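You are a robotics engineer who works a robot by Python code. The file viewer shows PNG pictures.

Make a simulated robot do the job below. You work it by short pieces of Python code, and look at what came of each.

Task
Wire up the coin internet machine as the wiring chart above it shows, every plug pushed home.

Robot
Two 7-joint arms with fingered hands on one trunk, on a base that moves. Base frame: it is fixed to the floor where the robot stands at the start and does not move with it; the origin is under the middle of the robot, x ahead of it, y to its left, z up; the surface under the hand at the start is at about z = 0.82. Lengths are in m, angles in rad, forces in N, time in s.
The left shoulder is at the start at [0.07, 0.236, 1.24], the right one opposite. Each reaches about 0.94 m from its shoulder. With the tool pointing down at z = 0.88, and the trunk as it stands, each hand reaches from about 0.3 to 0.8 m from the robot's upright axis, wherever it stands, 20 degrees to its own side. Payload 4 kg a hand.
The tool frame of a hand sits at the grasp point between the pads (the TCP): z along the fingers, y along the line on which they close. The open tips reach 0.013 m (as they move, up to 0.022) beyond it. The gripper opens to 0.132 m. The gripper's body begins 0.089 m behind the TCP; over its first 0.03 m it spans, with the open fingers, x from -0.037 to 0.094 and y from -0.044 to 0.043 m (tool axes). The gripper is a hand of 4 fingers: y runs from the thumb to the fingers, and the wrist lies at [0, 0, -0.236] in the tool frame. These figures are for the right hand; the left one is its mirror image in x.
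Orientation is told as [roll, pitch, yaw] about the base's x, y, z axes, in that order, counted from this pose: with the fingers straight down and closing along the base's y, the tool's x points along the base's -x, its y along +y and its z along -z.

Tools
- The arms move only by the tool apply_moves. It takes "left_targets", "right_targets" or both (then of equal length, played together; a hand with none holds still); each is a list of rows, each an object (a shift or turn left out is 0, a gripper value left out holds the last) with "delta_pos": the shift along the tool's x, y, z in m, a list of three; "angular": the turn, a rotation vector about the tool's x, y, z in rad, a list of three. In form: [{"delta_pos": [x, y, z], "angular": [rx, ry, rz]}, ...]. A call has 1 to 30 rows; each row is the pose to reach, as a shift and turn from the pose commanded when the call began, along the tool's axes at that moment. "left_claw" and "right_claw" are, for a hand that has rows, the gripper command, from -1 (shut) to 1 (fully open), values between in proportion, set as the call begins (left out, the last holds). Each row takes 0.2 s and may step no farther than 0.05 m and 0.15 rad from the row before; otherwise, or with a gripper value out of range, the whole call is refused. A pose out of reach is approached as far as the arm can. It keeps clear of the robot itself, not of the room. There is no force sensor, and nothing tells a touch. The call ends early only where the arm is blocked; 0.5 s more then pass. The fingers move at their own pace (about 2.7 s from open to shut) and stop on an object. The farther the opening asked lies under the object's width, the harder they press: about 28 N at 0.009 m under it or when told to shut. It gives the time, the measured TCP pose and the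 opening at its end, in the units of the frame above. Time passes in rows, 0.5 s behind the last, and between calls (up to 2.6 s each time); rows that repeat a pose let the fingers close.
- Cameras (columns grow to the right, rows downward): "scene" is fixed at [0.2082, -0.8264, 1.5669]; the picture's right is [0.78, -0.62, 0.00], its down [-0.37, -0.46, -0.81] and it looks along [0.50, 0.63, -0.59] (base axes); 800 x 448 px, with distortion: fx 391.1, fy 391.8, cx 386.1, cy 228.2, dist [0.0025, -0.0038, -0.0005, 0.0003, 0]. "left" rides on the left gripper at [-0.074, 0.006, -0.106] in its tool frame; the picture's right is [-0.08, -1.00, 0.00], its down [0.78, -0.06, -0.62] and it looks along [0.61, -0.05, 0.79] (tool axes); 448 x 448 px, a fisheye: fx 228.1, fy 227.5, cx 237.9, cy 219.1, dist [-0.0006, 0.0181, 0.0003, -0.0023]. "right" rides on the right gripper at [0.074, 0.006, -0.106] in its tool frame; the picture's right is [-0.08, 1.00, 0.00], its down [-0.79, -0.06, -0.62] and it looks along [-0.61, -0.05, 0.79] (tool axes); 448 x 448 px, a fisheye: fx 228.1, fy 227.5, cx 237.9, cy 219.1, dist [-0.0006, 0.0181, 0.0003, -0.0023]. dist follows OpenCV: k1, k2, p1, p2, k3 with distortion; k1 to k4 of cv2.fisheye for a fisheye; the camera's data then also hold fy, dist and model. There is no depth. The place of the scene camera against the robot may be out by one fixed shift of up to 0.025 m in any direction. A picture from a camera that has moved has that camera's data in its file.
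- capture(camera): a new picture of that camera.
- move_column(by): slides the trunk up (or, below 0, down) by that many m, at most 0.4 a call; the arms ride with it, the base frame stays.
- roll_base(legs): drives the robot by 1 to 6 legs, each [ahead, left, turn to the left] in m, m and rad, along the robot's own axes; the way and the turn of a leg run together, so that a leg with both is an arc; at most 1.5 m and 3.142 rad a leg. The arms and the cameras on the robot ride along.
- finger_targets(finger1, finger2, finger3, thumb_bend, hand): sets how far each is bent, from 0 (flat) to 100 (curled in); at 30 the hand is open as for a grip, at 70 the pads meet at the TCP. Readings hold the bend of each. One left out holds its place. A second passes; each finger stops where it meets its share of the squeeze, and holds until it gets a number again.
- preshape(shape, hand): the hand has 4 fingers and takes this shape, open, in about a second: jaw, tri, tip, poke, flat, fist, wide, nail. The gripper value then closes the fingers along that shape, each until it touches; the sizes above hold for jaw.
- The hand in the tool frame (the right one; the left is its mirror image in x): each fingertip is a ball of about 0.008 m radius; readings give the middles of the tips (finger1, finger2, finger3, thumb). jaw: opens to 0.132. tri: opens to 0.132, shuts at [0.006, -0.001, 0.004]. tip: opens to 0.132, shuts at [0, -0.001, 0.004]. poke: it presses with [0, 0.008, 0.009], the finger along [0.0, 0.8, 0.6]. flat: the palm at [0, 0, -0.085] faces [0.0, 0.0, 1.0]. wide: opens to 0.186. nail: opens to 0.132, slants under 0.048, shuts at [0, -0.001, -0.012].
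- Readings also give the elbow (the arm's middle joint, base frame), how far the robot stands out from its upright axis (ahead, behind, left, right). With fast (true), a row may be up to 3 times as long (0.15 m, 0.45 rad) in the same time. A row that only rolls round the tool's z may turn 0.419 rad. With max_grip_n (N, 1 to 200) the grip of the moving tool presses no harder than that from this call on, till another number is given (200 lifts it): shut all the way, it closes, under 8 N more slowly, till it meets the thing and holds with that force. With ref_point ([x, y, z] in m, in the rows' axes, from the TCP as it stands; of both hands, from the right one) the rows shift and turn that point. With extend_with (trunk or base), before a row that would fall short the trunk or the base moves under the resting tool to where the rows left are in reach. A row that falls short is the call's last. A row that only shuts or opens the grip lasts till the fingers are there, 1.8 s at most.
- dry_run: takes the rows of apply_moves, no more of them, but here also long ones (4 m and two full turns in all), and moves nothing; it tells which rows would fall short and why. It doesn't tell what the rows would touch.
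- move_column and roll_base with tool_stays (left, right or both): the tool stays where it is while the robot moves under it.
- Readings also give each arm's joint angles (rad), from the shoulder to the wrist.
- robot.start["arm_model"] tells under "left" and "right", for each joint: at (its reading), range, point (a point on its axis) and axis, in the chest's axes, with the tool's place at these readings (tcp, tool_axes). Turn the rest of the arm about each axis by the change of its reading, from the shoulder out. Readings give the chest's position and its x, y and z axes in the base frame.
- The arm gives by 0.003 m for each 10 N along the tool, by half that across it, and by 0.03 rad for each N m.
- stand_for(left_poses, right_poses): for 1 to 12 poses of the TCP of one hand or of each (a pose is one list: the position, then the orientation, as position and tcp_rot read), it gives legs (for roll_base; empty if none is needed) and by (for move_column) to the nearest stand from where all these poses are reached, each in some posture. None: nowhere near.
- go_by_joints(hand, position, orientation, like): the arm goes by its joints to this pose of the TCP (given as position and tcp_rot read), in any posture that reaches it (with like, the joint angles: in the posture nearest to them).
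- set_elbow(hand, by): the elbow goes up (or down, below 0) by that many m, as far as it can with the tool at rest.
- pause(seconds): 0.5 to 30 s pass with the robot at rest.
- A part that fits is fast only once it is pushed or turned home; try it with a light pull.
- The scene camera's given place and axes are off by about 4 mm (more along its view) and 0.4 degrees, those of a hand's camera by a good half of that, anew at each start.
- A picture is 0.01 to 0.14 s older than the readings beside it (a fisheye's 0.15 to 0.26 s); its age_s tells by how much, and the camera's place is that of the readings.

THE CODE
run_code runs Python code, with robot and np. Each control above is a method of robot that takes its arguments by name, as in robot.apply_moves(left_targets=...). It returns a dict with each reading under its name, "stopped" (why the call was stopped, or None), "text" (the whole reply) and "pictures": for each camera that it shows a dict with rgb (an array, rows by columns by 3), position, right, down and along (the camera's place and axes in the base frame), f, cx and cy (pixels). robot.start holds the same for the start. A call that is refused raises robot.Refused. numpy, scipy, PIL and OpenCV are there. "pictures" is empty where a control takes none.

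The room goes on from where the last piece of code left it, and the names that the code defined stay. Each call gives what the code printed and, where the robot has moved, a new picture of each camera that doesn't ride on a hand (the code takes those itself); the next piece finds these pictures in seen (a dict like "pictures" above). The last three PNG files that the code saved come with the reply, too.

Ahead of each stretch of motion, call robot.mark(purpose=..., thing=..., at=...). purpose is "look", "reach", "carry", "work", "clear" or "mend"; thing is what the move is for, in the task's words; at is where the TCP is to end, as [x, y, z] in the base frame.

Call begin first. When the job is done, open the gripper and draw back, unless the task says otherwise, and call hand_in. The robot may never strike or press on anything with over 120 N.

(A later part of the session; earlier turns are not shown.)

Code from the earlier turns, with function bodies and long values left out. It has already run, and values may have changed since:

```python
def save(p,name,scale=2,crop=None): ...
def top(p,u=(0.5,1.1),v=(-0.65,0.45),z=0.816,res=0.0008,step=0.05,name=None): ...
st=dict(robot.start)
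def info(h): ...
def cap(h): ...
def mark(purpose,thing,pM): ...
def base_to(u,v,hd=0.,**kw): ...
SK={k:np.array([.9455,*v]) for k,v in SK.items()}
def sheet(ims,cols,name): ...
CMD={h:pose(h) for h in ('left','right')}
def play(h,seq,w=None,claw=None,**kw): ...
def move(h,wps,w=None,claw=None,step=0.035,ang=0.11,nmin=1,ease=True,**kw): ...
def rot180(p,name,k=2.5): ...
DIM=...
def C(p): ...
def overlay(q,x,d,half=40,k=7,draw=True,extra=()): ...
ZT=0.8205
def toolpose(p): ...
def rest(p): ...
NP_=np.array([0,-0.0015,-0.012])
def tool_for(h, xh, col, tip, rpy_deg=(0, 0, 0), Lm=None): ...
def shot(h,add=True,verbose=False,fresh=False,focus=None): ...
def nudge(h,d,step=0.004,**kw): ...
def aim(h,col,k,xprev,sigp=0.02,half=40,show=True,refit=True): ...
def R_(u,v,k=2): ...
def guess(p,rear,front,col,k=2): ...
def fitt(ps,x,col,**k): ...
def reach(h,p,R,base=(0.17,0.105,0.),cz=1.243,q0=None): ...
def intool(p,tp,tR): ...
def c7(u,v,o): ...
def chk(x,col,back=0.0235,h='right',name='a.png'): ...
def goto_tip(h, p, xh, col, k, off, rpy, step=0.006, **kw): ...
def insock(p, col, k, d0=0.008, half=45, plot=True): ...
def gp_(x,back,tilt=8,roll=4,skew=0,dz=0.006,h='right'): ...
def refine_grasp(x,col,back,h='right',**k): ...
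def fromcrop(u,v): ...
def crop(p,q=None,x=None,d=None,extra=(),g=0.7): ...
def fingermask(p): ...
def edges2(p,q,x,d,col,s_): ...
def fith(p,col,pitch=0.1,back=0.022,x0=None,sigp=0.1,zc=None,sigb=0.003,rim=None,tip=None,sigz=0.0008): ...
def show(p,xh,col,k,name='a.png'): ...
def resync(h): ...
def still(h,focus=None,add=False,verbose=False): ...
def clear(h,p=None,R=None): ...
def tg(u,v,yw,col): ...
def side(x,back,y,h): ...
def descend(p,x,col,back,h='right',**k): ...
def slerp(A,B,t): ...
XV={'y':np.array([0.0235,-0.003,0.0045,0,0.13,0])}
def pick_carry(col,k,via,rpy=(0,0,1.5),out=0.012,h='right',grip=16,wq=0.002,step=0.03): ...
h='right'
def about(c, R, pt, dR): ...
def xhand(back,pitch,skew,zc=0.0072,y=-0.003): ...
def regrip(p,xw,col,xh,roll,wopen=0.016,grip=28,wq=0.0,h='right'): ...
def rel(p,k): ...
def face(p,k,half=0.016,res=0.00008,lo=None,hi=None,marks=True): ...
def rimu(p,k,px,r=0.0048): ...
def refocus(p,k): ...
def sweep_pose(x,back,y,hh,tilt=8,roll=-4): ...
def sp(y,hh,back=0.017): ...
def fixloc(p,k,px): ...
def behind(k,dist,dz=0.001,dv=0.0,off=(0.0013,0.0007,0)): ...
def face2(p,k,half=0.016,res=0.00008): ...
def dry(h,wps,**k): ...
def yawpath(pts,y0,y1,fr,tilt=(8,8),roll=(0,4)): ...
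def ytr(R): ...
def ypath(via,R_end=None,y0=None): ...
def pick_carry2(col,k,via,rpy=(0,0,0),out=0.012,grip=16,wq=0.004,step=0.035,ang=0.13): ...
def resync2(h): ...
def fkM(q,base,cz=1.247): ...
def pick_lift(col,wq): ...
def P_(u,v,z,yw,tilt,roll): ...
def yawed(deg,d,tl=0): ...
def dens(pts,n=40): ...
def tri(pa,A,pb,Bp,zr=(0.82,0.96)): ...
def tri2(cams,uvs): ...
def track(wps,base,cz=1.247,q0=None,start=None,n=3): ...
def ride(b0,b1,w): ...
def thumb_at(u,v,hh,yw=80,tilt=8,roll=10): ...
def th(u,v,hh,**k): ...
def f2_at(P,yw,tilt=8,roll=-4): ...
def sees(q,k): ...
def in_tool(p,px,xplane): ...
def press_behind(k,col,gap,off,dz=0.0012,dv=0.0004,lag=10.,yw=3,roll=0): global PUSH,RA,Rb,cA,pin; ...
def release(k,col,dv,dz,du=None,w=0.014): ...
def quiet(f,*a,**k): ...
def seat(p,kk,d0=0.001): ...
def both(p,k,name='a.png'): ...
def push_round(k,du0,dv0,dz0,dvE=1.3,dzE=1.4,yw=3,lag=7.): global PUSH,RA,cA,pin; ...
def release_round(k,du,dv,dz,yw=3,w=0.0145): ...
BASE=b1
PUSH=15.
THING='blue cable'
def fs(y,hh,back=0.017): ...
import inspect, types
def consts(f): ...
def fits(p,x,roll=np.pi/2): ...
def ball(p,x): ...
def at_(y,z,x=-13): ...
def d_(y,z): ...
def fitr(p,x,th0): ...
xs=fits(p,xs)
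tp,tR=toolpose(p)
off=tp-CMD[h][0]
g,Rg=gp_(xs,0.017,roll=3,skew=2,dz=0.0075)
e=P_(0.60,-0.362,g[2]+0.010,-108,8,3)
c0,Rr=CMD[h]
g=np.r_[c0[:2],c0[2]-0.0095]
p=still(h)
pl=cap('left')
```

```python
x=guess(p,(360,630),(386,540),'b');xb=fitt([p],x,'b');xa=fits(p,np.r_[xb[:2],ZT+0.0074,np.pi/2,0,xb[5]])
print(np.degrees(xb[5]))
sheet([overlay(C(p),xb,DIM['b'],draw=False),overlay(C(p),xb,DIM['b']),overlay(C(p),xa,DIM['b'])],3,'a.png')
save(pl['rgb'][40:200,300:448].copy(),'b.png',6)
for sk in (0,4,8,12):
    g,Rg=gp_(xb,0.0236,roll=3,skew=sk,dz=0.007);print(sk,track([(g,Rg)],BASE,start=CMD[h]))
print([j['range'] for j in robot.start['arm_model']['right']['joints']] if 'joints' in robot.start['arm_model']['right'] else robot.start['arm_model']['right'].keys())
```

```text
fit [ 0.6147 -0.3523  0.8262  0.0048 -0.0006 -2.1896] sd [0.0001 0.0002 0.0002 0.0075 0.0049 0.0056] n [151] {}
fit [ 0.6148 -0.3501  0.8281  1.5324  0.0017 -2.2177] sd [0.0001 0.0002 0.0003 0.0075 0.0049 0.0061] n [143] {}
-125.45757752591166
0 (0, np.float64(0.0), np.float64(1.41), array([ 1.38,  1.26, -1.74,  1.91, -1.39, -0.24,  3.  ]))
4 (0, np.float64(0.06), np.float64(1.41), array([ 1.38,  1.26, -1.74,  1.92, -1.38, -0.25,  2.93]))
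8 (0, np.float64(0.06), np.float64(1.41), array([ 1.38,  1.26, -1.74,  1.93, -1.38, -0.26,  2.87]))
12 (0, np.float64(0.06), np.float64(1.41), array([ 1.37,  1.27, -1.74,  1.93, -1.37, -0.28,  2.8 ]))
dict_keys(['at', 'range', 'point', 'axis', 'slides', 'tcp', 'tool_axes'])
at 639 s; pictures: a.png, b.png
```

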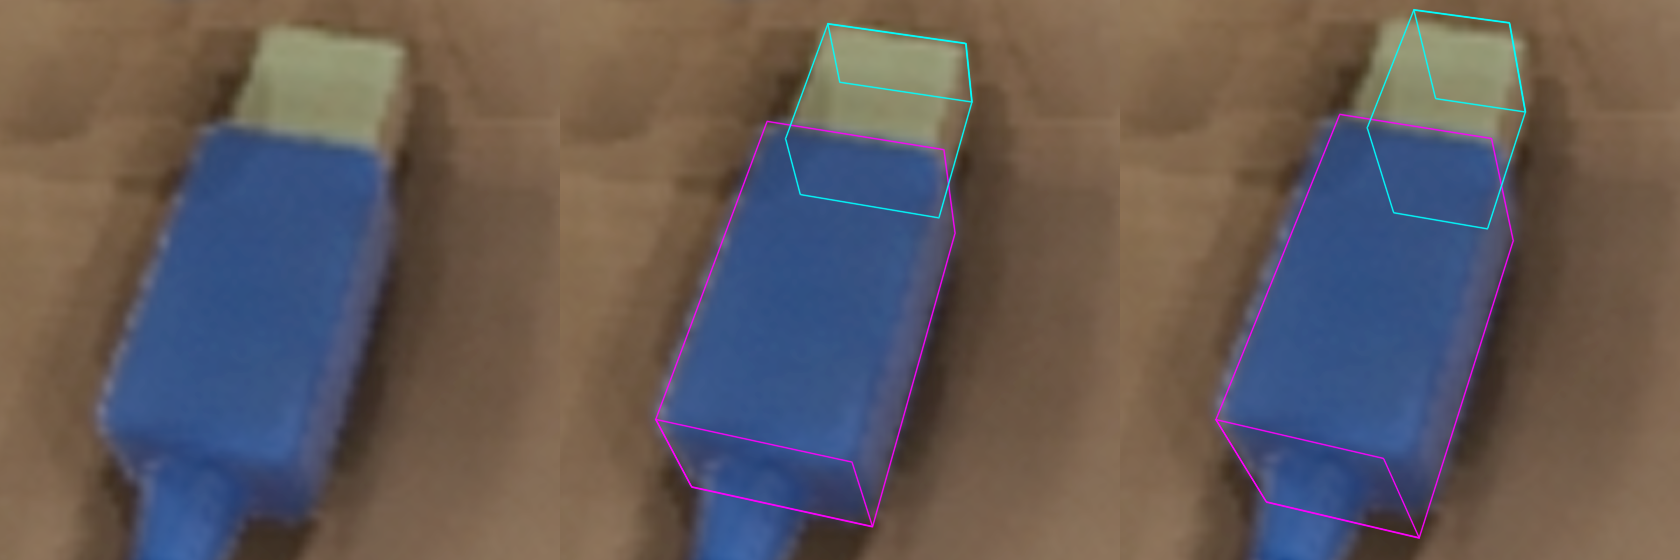

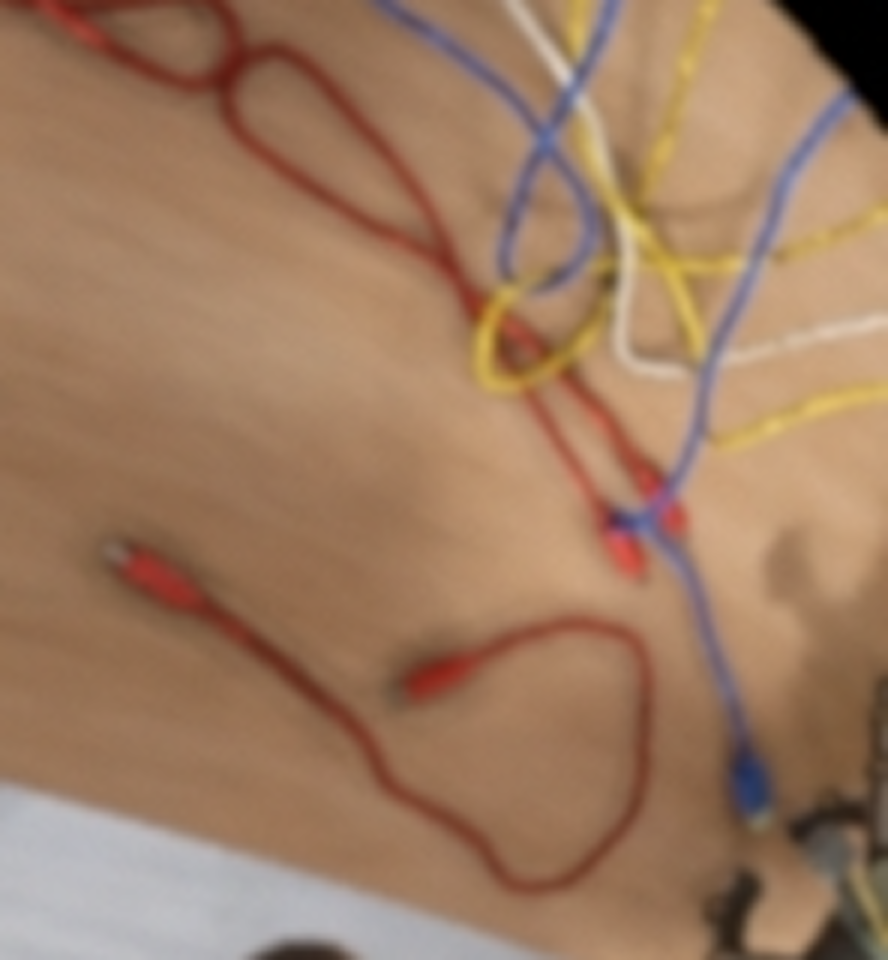

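```python
print(robot.start['arm_model']['right']['range'])
for tilt in (8,):
  for sk in (0,2,4,6):
    g,Rg=gp_(xb,0.0236,tilt=tilt,roll=3,skew=sk,dz=0.007)
    o=dry(h,[(g+[0,0,0.02],Rg),(g,Rg)])
    print(sk,o if not isinstance(o,dict) else o['text'][:300])
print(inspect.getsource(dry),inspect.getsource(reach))
```

```text
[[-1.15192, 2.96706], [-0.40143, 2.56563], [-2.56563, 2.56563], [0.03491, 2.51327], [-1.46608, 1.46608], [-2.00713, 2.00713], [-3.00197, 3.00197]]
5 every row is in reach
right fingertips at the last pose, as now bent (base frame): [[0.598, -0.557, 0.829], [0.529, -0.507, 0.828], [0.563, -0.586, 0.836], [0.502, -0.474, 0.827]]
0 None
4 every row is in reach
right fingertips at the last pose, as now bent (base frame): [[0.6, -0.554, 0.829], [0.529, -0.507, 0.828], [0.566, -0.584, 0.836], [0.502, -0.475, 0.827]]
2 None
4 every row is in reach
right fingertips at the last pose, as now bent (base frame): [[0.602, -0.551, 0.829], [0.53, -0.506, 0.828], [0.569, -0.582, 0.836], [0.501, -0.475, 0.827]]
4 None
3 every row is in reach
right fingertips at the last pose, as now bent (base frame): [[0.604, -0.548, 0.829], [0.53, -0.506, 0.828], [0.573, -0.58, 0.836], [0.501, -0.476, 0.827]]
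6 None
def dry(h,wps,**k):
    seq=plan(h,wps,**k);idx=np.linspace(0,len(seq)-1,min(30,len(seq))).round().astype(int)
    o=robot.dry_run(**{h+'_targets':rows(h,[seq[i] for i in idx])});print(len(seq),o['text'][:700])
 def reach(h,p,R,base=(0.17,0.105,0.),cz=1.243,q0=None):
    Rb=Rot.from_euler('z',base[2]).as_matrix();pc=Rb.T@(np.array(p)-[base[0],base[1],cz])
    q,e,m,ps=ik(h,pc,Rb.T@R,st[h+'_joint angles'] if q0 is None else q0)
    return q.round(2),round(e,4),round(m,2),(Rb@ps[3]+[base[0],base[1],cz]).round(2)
at 639 s; pictures: scene
```

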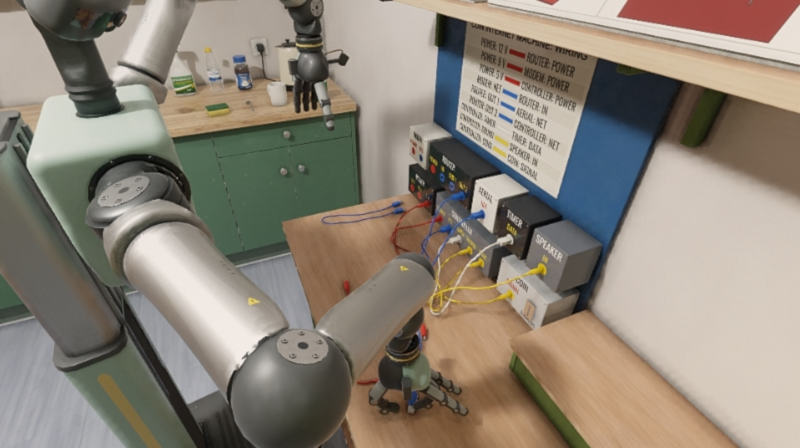

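```python
MID=(0.177,0.15,0.37)
g,Rg=gp_(xb,0.0236,roll=3,skew=4,dz=0.007)
W1=[P_(0.625,-0.31,0.89,-115,8,4),P_(0.62,-0.26,0.98,-80,9,6),P_(0.63,-0.20,1.04,-35,10,6)]
r1=track(W1,BASE,start=(g,Rg));print(r1)
e=ride(BASE,MID,W1[-1]);print(e[0],ytr(e[1]))
pt,Rt=tool_for(h,XV['b'],'b',SK['OUT1']-[0.012,0,0],(0,0,3));print(pt,ytr(Rt))
print(track([P_(0.78,0.07,1.03,-2,9,3),(pt,Rt),(pt+[0.035,0,0],Rt)],MID,start=e,q0=r1[3]))
mark('reach',THING,g);move(h,[(g+[0,0,0.02],Rg)],step=0.012)
p=still(h);p,xb=descend(p,xb,'b',0.0236,roll=3,skew=4,dz=0.007);info(h)
```

```text
(np.float64(0.0063), np.float64(0.0), np.float64(1.26), array([ 2.31,  1.11, -2.05,  2.38, -1.45,  0.15,  1.98]))
[0.6754 0.0155 1.04  ] [-22.3949  10.       6.    ]
[0.8954 0.085  0.9995] [2.7033 8.9843 3.0469]
(0, np.float64(0.01), np.float64(1.11), array([ 1.89,  0.62, -2.02,  1.17, -1.29,  0.26,  0.88]))
fit [ 0.6159 -0.351   0.8268  0.0004  0.0036 -2.1879] sd [0.0002 0.0002 0.0003 0.0086 0.0049 0.0059] n [125] {}
tool-cmd mm [-0.  -1.3  0.7]
fit [ 0.6155 -0.3518  0.8267  0.003   0.0047 -2.193 ] sd [0.0002 0.0003 0.0002 0.0083 0.0048 0.0055] n [129] {}
tool-cmd mm [-0.5 -1.6  1.6] tips h [0.0094, 0.009, 0.0166, 0.0085] pinch-plug (plug axes) mm [-0.4 -0.5  2.2]
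right t 642.7 M [ 0.6304 -0.3339  0.8168] rpy [ 0.049  -0.139  -2.1228] w 0.0241 bend [1.0, 68.0, 0.0, 52.0] q [ 1.72  1.24 -2.15  1.97 -1.27 -0.19  2.98] elb [ 0.4638 -0.4782  1.248 ]
at 643 s; pictures: scene, a.png
```

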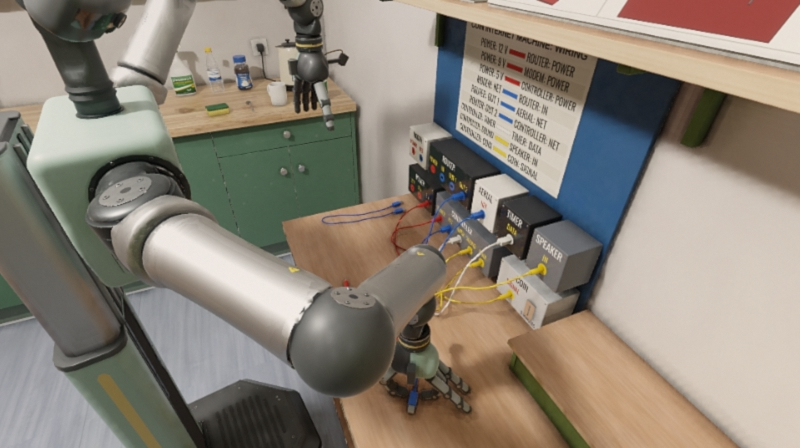

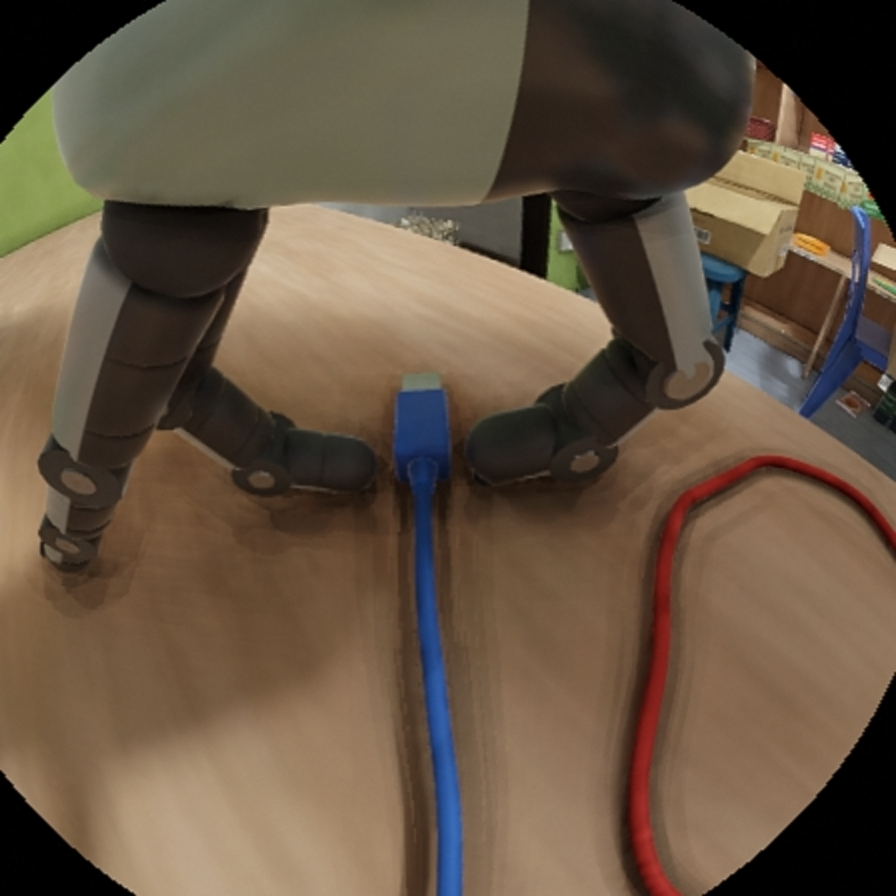

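```python
W1=[P_(0.638,-0.315,0.88,-114,8,4),P_(0.645,-0.265,0.96,-80,10,6),P_(0.66,-0.20,1.02,-35,14,7)]
r1=track(W1,BASE,start=CMD[h]);print(r1)
assert r1[0]<0.002
play(h,[CMD[h]],w=0.004,max_grip_n=5);print('shut',st['right_grip_width'])
mark('carry',THING,pt)
g=CMD[h][0].copy();move(h,[(g+[0,0,0.016],None)],step=0.008,ease=False);print('lifted',st['right_grip_width'])
assert st['right_grip_width']>0.008
move(h,W1,step=0.03,ang=0.12,w=0.004,max_grip_n=16);info(h)
p=cap(h);rot180(p,'a.png',2)
pl=cap('left');save(pl['rgb'],'b.png',2)
```

```text
(np.float64(0.0016), np.float64(0.0), np.float64(1.25), array([ 2.22,  1.08, -2.06,  2.33, -1.42,  0.01,  1.97]))
shut 0.0124
lifted 0.0106
right t 648.4 M [ 0.6599 -0.2008  1.0208] rpy [ 0.128  -0.244  -0.6378] w 0.0097 bend [27.0, 73.0, 26.0, 55.0] q [ 2.33  1.07 -2.16  2.37 -1.38  0.03  2.  ] elb [ 0.4699 -0.4484  1.3612]
at 648 s; pictures: scene, a.png, b.png
```

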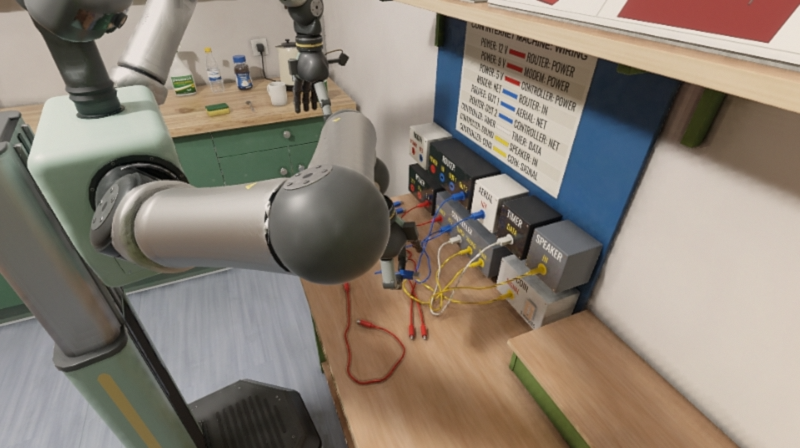

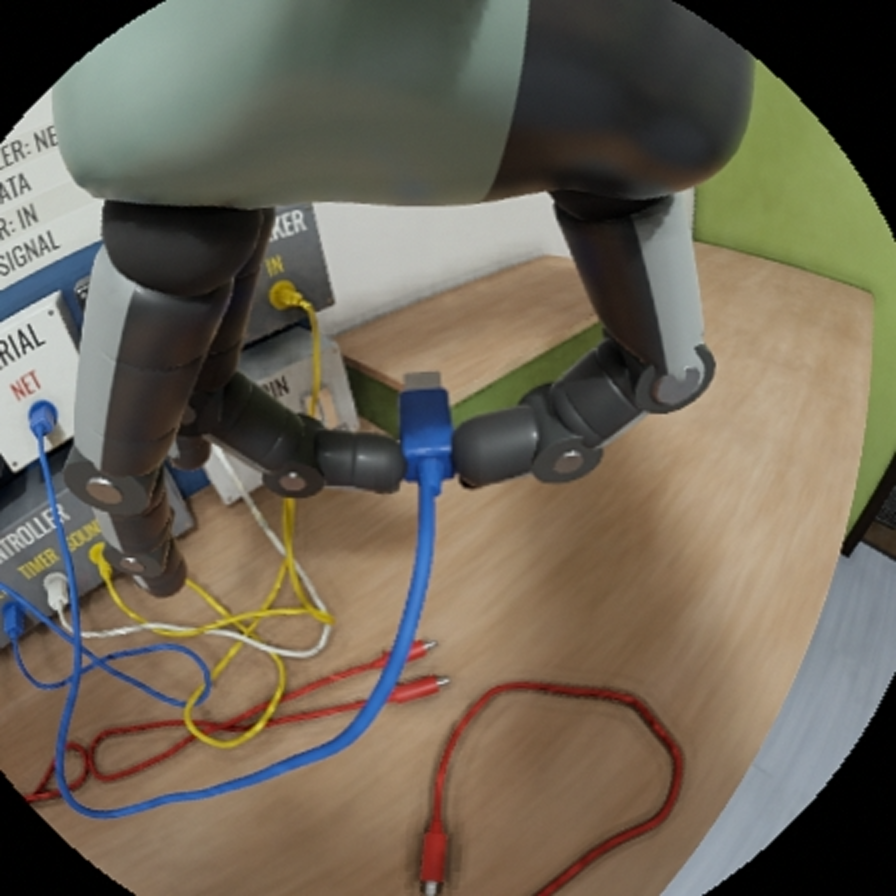

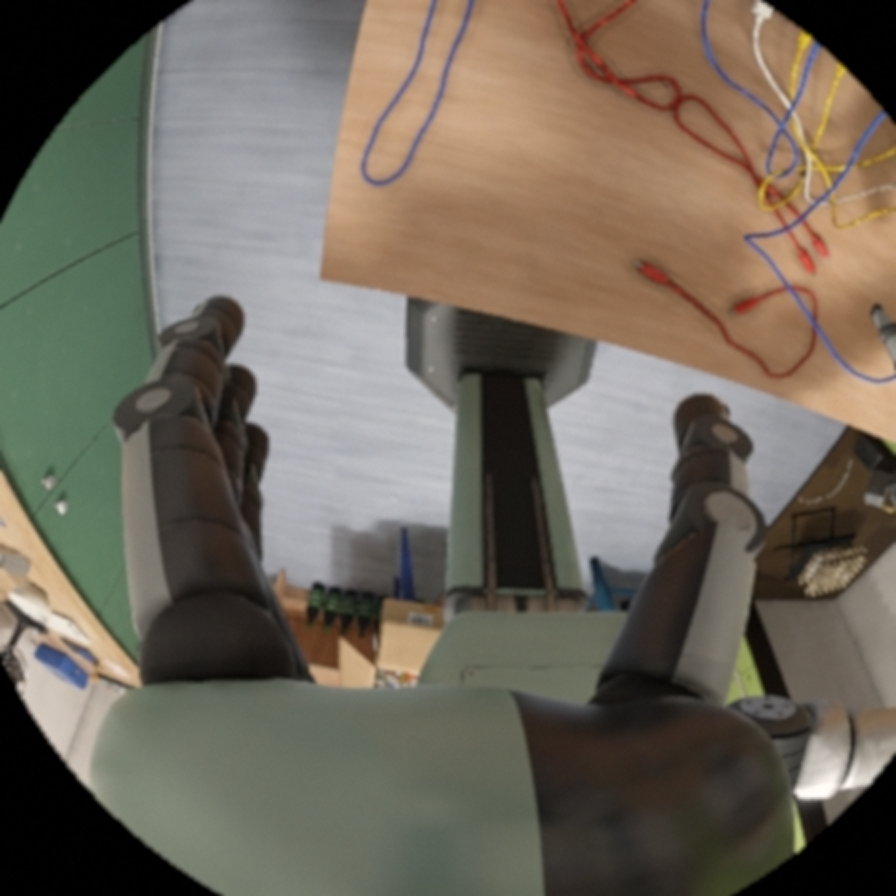

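```python
k='OUT1';col='b'
pt,Rt=tool_for(h,XV[col],col,SK[k]-[0.012,0,0],(0,0,3));pt=pt-[0.001,0.0005,0]
mark('carry',THING,pt)
base_to(*MID);BASE=MID;resync2(h);info(h)
W=[P_(0.78,0.066,1.022,-3,10,4),(pt-[0.035,0,-0.004],Rt),(pt,Rt)]
print(track(W,BASE,start=CMD[h]))
move(h,W,step=0.03,ang=0.12);info(h)
p=still(h,k,add=True,verbose=True);rot180(p,'b.png',2)
xh=fith(p,col,0.157,0.0236,x0=XV[col]);show(p,xh,col,k)
```

```text
base M [0.1781 0.1518 0.    ] 0.3771849872731944
right t 650.2 M [0.7029 0.027  1.0197] rpy [ 0.127  -0.244  -0.4178] w 0.0097 bend [27.0, 73.0, 26.0, 55.0] q [ 2.33  1.07 -2.16  2.37 -1.38  0.03  2.  ] elb [ 0.5732 -0.2573  1.364 ]
(0, np.float64(0.05), np.float64(1.06), array([ 1.93,  0.7 , -2.02,  1.38, -1.29,  0.21,  1.  ]))
right t 653.5 M [0.8942 0.0845 0.9993] rpy [ 0.057  -0.159   0.0352] w 0.0093 bend [27.0, 73.0, 26.0, 55.0] q [ 2.07  0.7  -2.22  1.47 -1.17  0.29  1.09] elb [ 0.6389 -0.1362  1.3622]
rings [('mNET', 72, 0.0118)] n [-0.0001  0.0005  0.0007  0.0013 -0.0009  0.001 ]
in hand [ 0.0241 -0.0033  0.0056] deg [-3.1  9.4 -1.9] sd deg [1.2 0.9 0.6] back 0.0241 z at pinch 0.0095 (0.0079) n 76
tip-socket mm [-12.5  -1.8   1.6] plug deg [0.5 0.4 0.8] tool-cmd mm [0.1 0.2 0.8]
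at 654 s; pictures: scene, b.png, a.png
```

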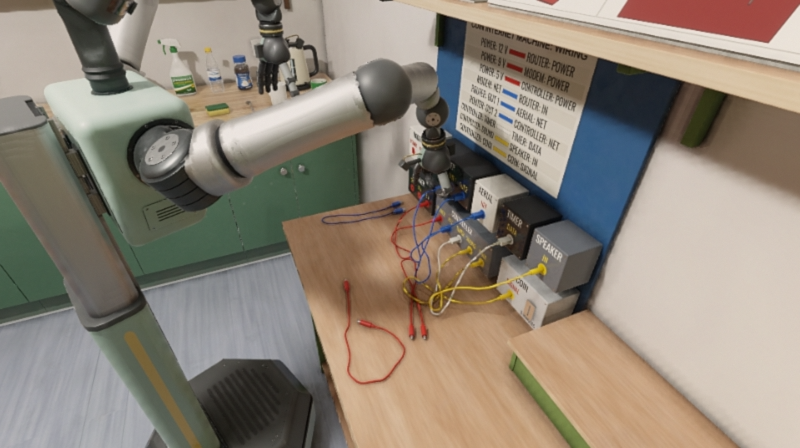

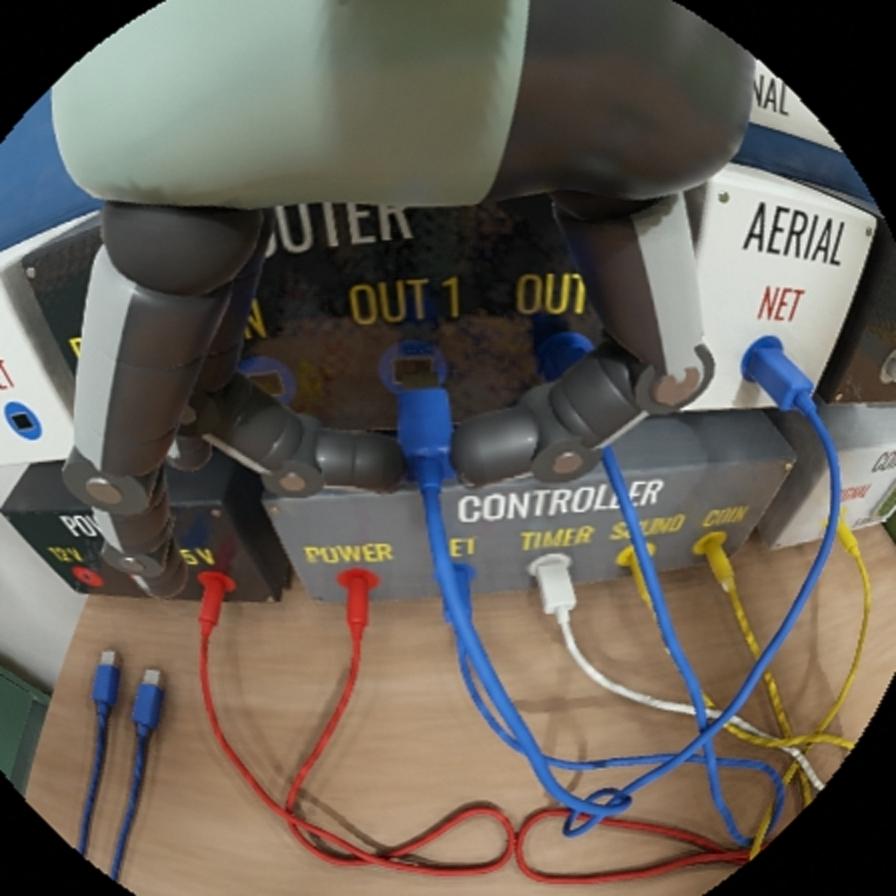

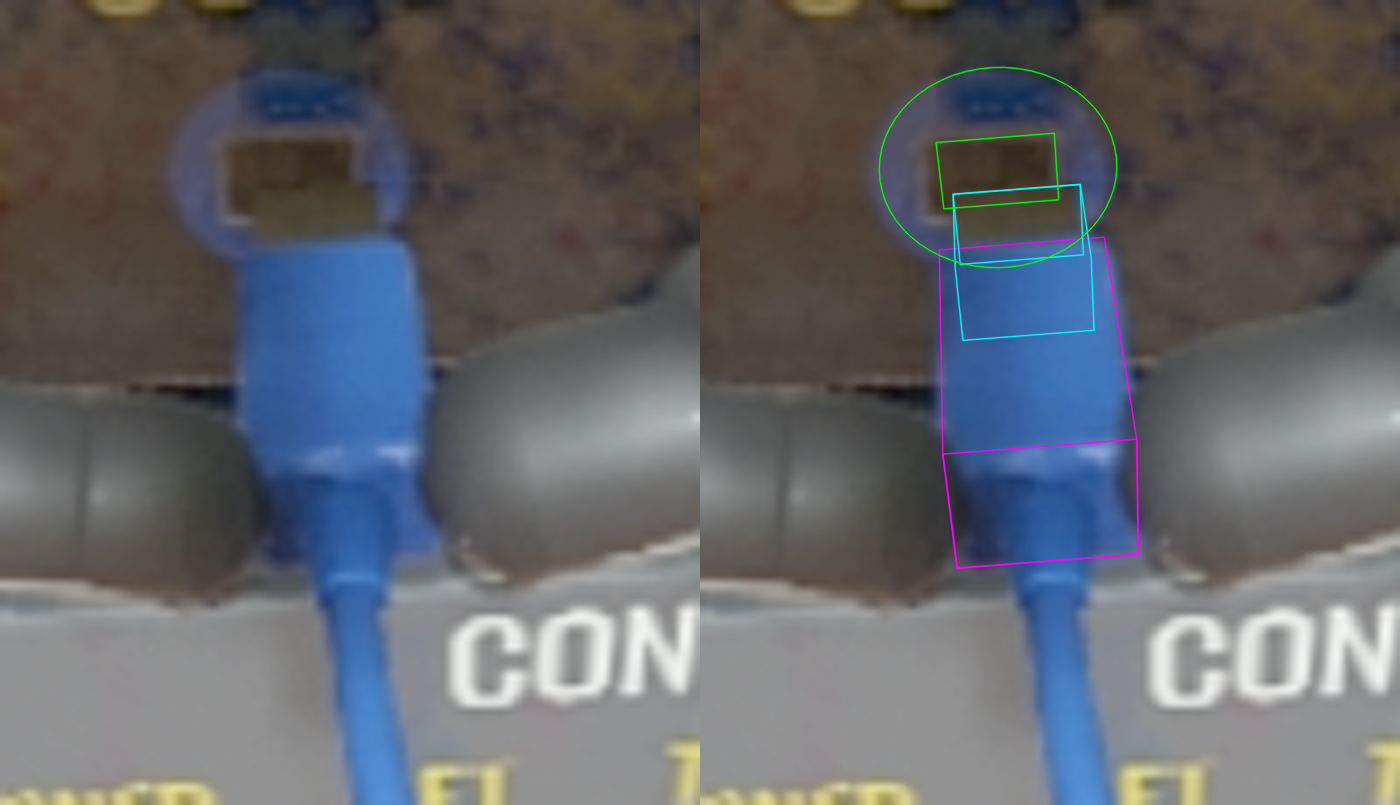

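```python
fixloc(p,k,(291.3,174));show(p,xh,col,k,'b.png')
goto_tip(h,p,xh,col,k,[-0.0022,0,0],(0,0,2.0))
p=still(h,k,verbose=True);xh=fith(p,col,0.16,0.024,x0=xh);e=show(p,xh,col,k)
```

```text
tip-socket mm [-12.3  -2.5   1.8] plug deg [0.5 0.3 0.7] tool-cmd mm [ 0.2 -0.4  1. ]
rings [('mNET', 54, 0.0118), ('OUT1', 34, 0.0122)] n [-0.0007 -0.      0.0007  0.0002 -0.0003  0.0014]
in hand [ 0.0239 -0.0036  0.0056] deg [-4.9  9.5 -2.6] sd deg [1.5 0.9 1.1] back 0.0240 z at pinch 0.0095 (0.0079) n 61
tip-socket mm [-2.  -0.2  0.6] plug deg [-1.9  0.2  1.3] tool-cmd mm [ 0.6 -0.2  1.6]
at 655 s; pictures: scene, b.png, a.png
```

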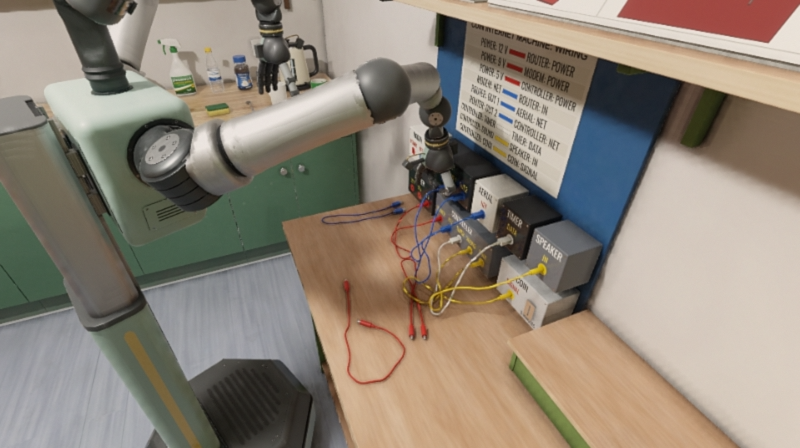

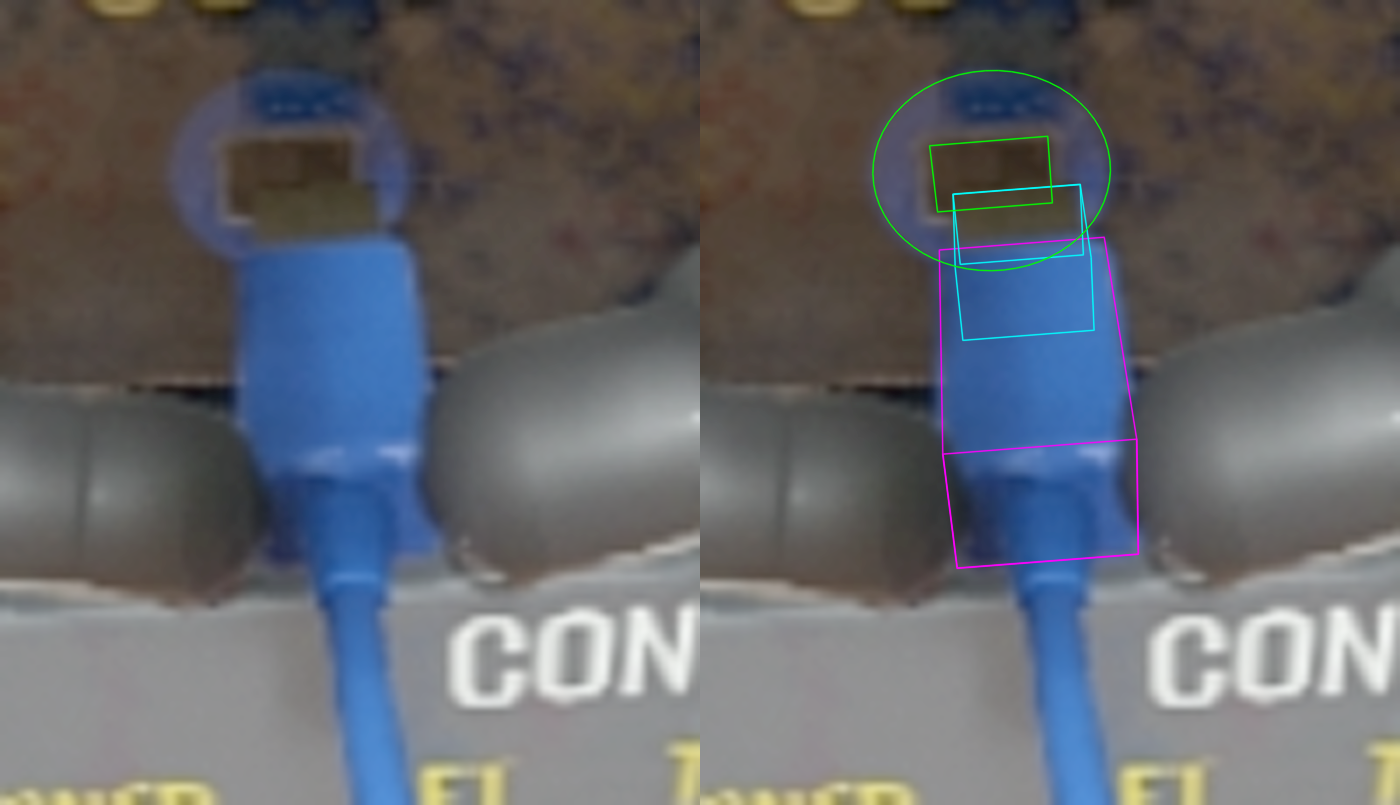

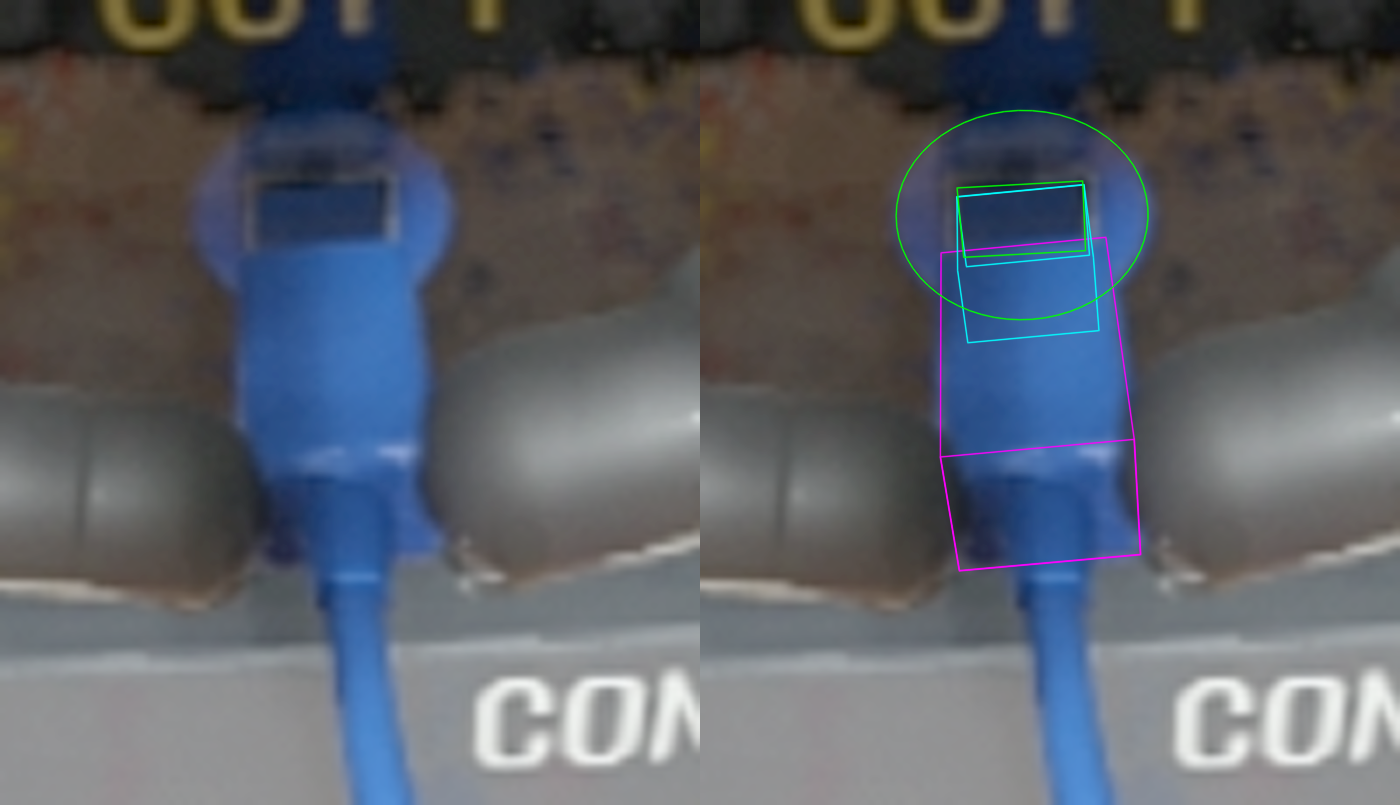

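```python
import linecache
cA,RA=CMD[h];cA=cA.copy();pin=cA+RA@NP_
mark('work',THING,cA+[0.013,0,0])
play(h,[yawed(0,[0.8,0.2,-0.5]),yawed(0,[3,0.2,-0.5]),yawed(0,[5.5,0.2,-0.5])])
play(h,[yawed(0.5,[8,0.4,-0.4],-0.3),yawed(1.2,[10.5,0.7,-0.3],-0.6),yawed(1.8,[13,0.5,-0.2],-1)],w=0.0,max_grip_n=24)
p=still(h,k,verbose=True);print(rel(p,k),clear(h,*toolpose(p)),((toolpose(p)[0]-CMD[h][0])*1000).round(1),st['right_grip_width'])
xw=insock(p,col,k,d0=0.005);rot180(p,'b.png',2)
```

```text
rings [('mNET', 49, 0.0118), ('OUT1', 54, 0.0122)] n [-0.0006 -0.0005  0.0007  0.0006 -0.0005  0.0001]
[-30.2  -1.6   2.7] [50.3 23.1  5.4 21.1] [-4.  -2.2  1.4] 0.0085
OUT1 gap mm 5.6 (sd 0.5) pitch -1.1 (sd 1.1) yaw 4.1 n 81
at 658 s; pictures: scene, a.png, b.png
```

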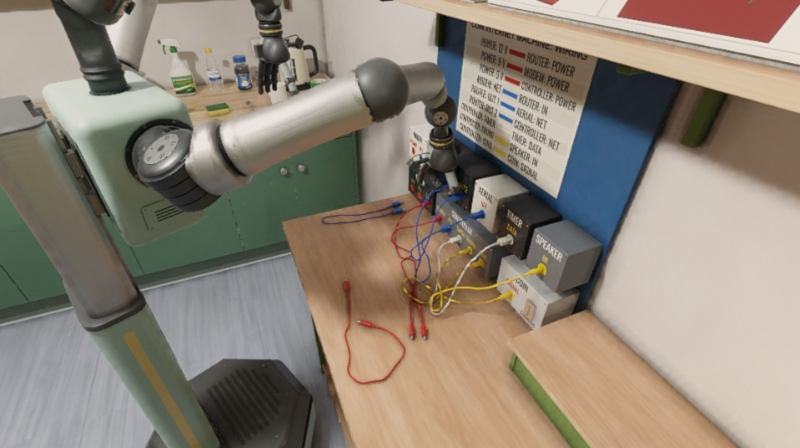

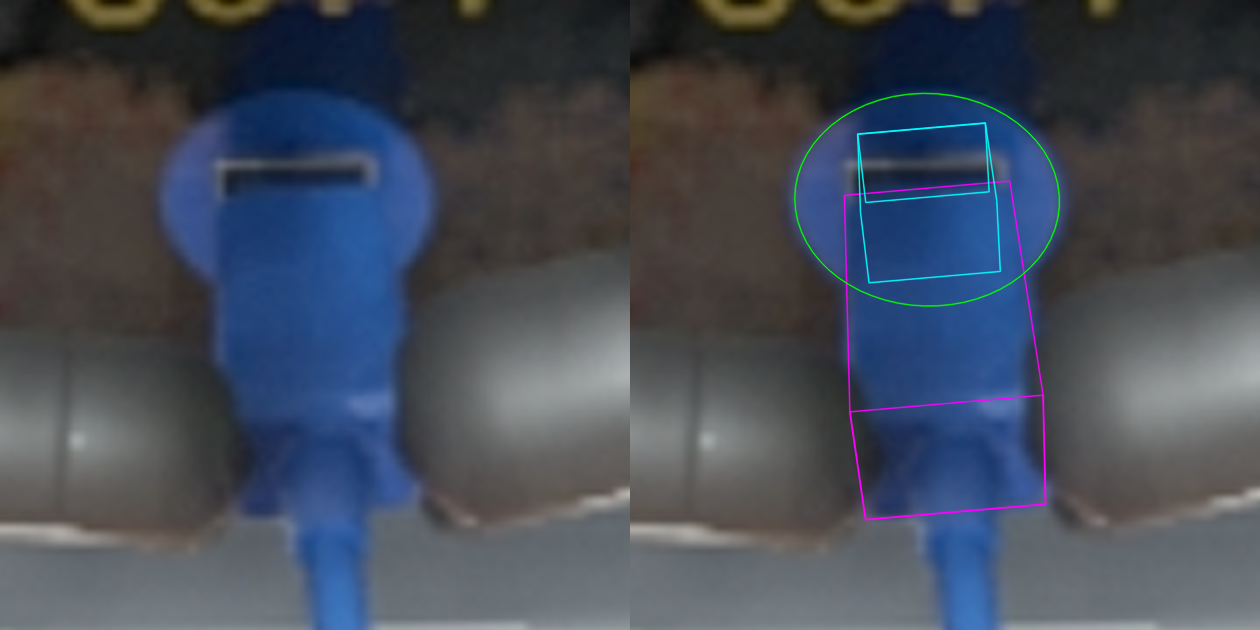

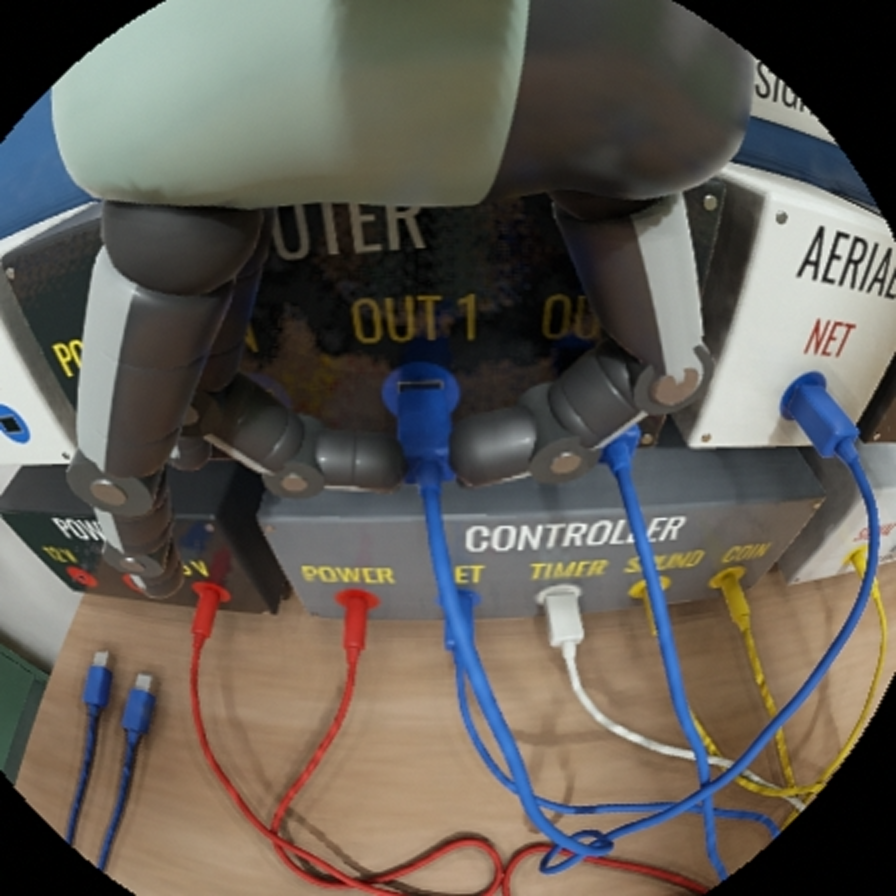

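```python
play(h,[yawed(2,[9.5,1.2,-0.3],-0.3)]);play(h,[CMD[h]],w=0.017)
p=still(h,k,verbose=True);off=(toolpose(p)[0]-CMD[h][0])*1000;print(rel(p,k),off.round(1),st['right_grip_width'])
xw=insock(p,col,k,d0=0.0055)
```

```text
rings [('mNET', 55, 0.0119), ('OUT1', 56, 0.0123)] n [ 0.     -0.0002  0.0009  0.0003 -0.001   0.    ]
[-29.7   1.7   3. ] [0.1 0.3 1.8] 0.0164
OUT1 gap mm 6.8 (sd 0.4) pitch 0.9 (sd 0.8) yaw 0.3 n 108
at 660 s; pictures: scene, a.png
```

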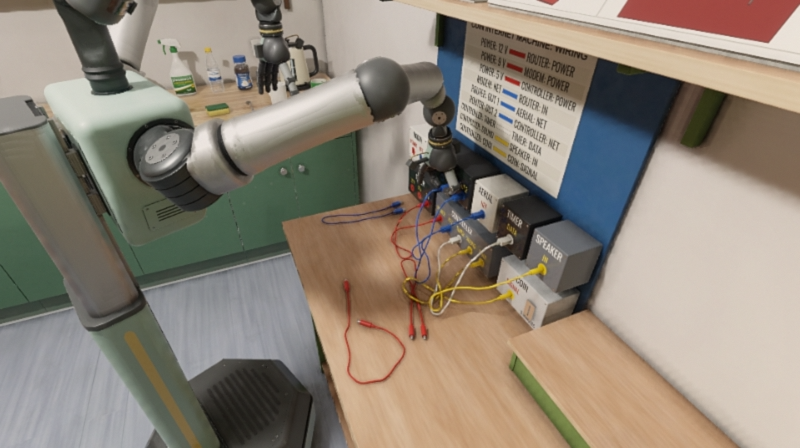

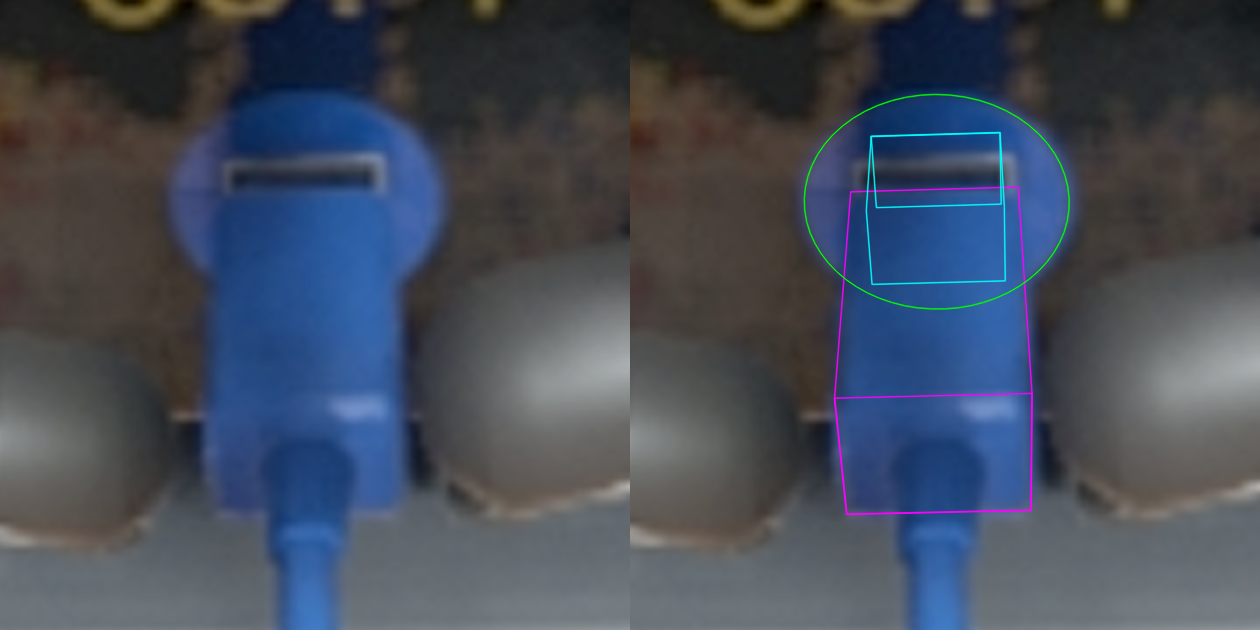

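```python
p=press_behind(k,'b',0.0066,off,dz=0.0003,dv=0.0006)
```

```text
rings [('OUT1', 26, 0.0121)] n [-0.0001  0.0001 -0.0003  0.0002  0.0004  0.0001]
[-33.8  -0.2  -3.4] [51.7 26.3  5.5 26.1] [-10.3  -0.2  -2. ]
OUT1 gap mm 0.4 (sd 0.5) pitch 1.3 (sd 0.9) yaw 0.2 n 92
OUT1 cam rel [-120.    3.   81.]
at 665 s; pictures: scene, a.png
```

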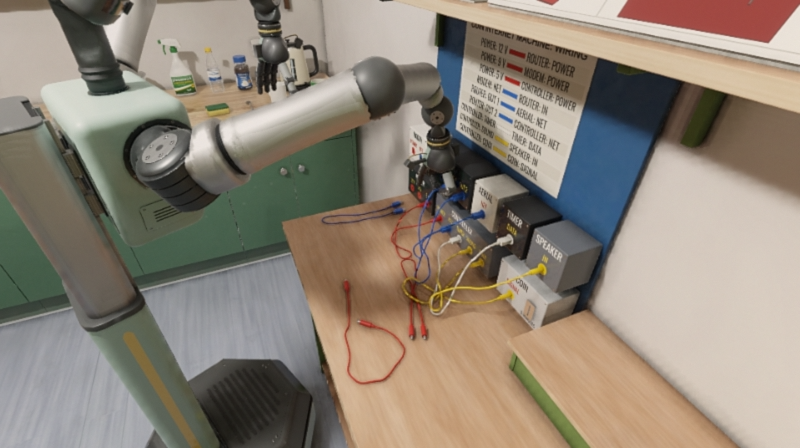

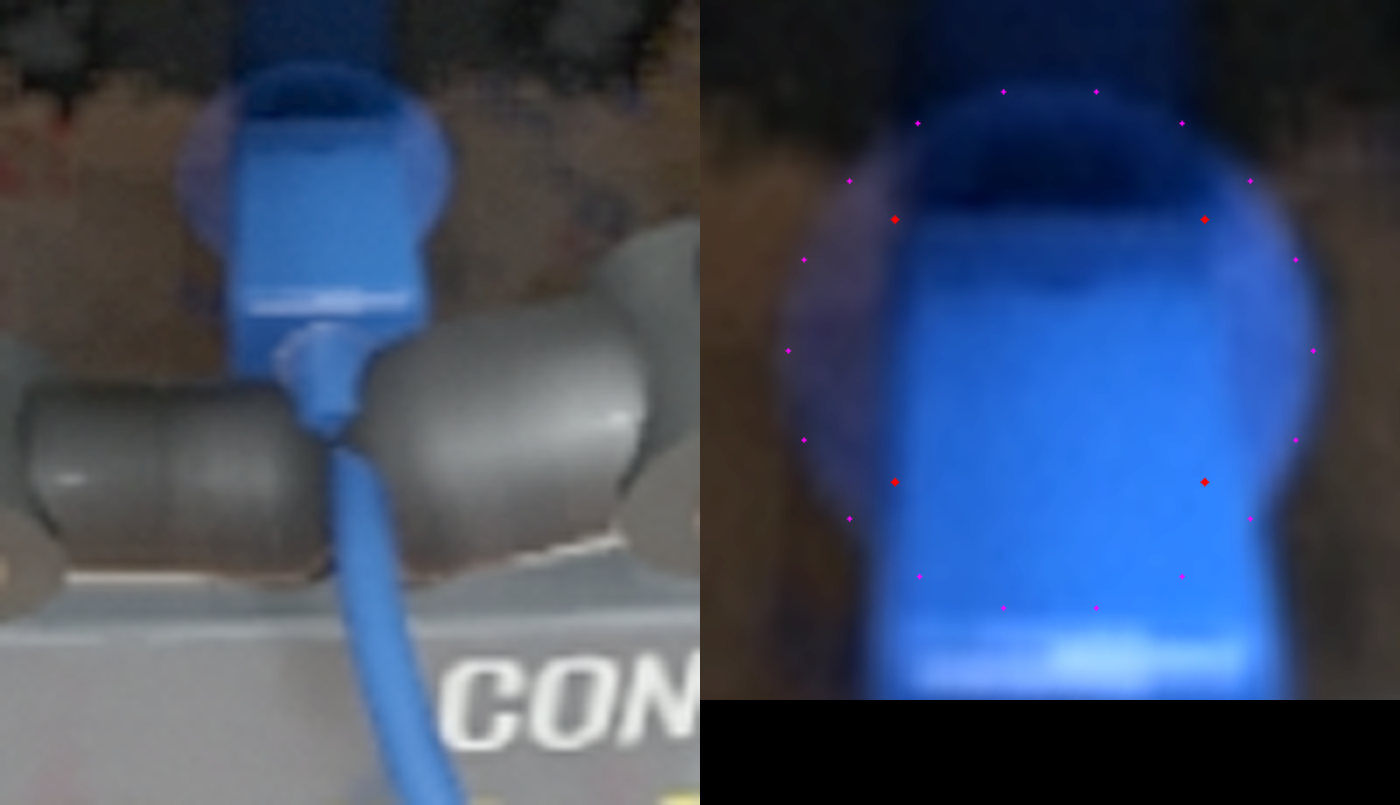

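```python
mark('clear',THING,CMD[h][0]-[0.009,0,0])
p=release(k,'b',-0.2,-1.4,du=PUSH-9)
```

```text
rings [('OUT1', 40, 0.0122)] n [-0.  0. -0.  0.  0. -0.]
[-31.7   1.1  -1.4] [0.9 1.1 1.5]
OUT1 gap mm 1.7 (sd 0.5) pitch 1.1 (sd 0.7) yaw -0.7 n 127
OUT1 cam rel [-120.    4.   79.]
at 668 s; pictures: scene, a.png
```

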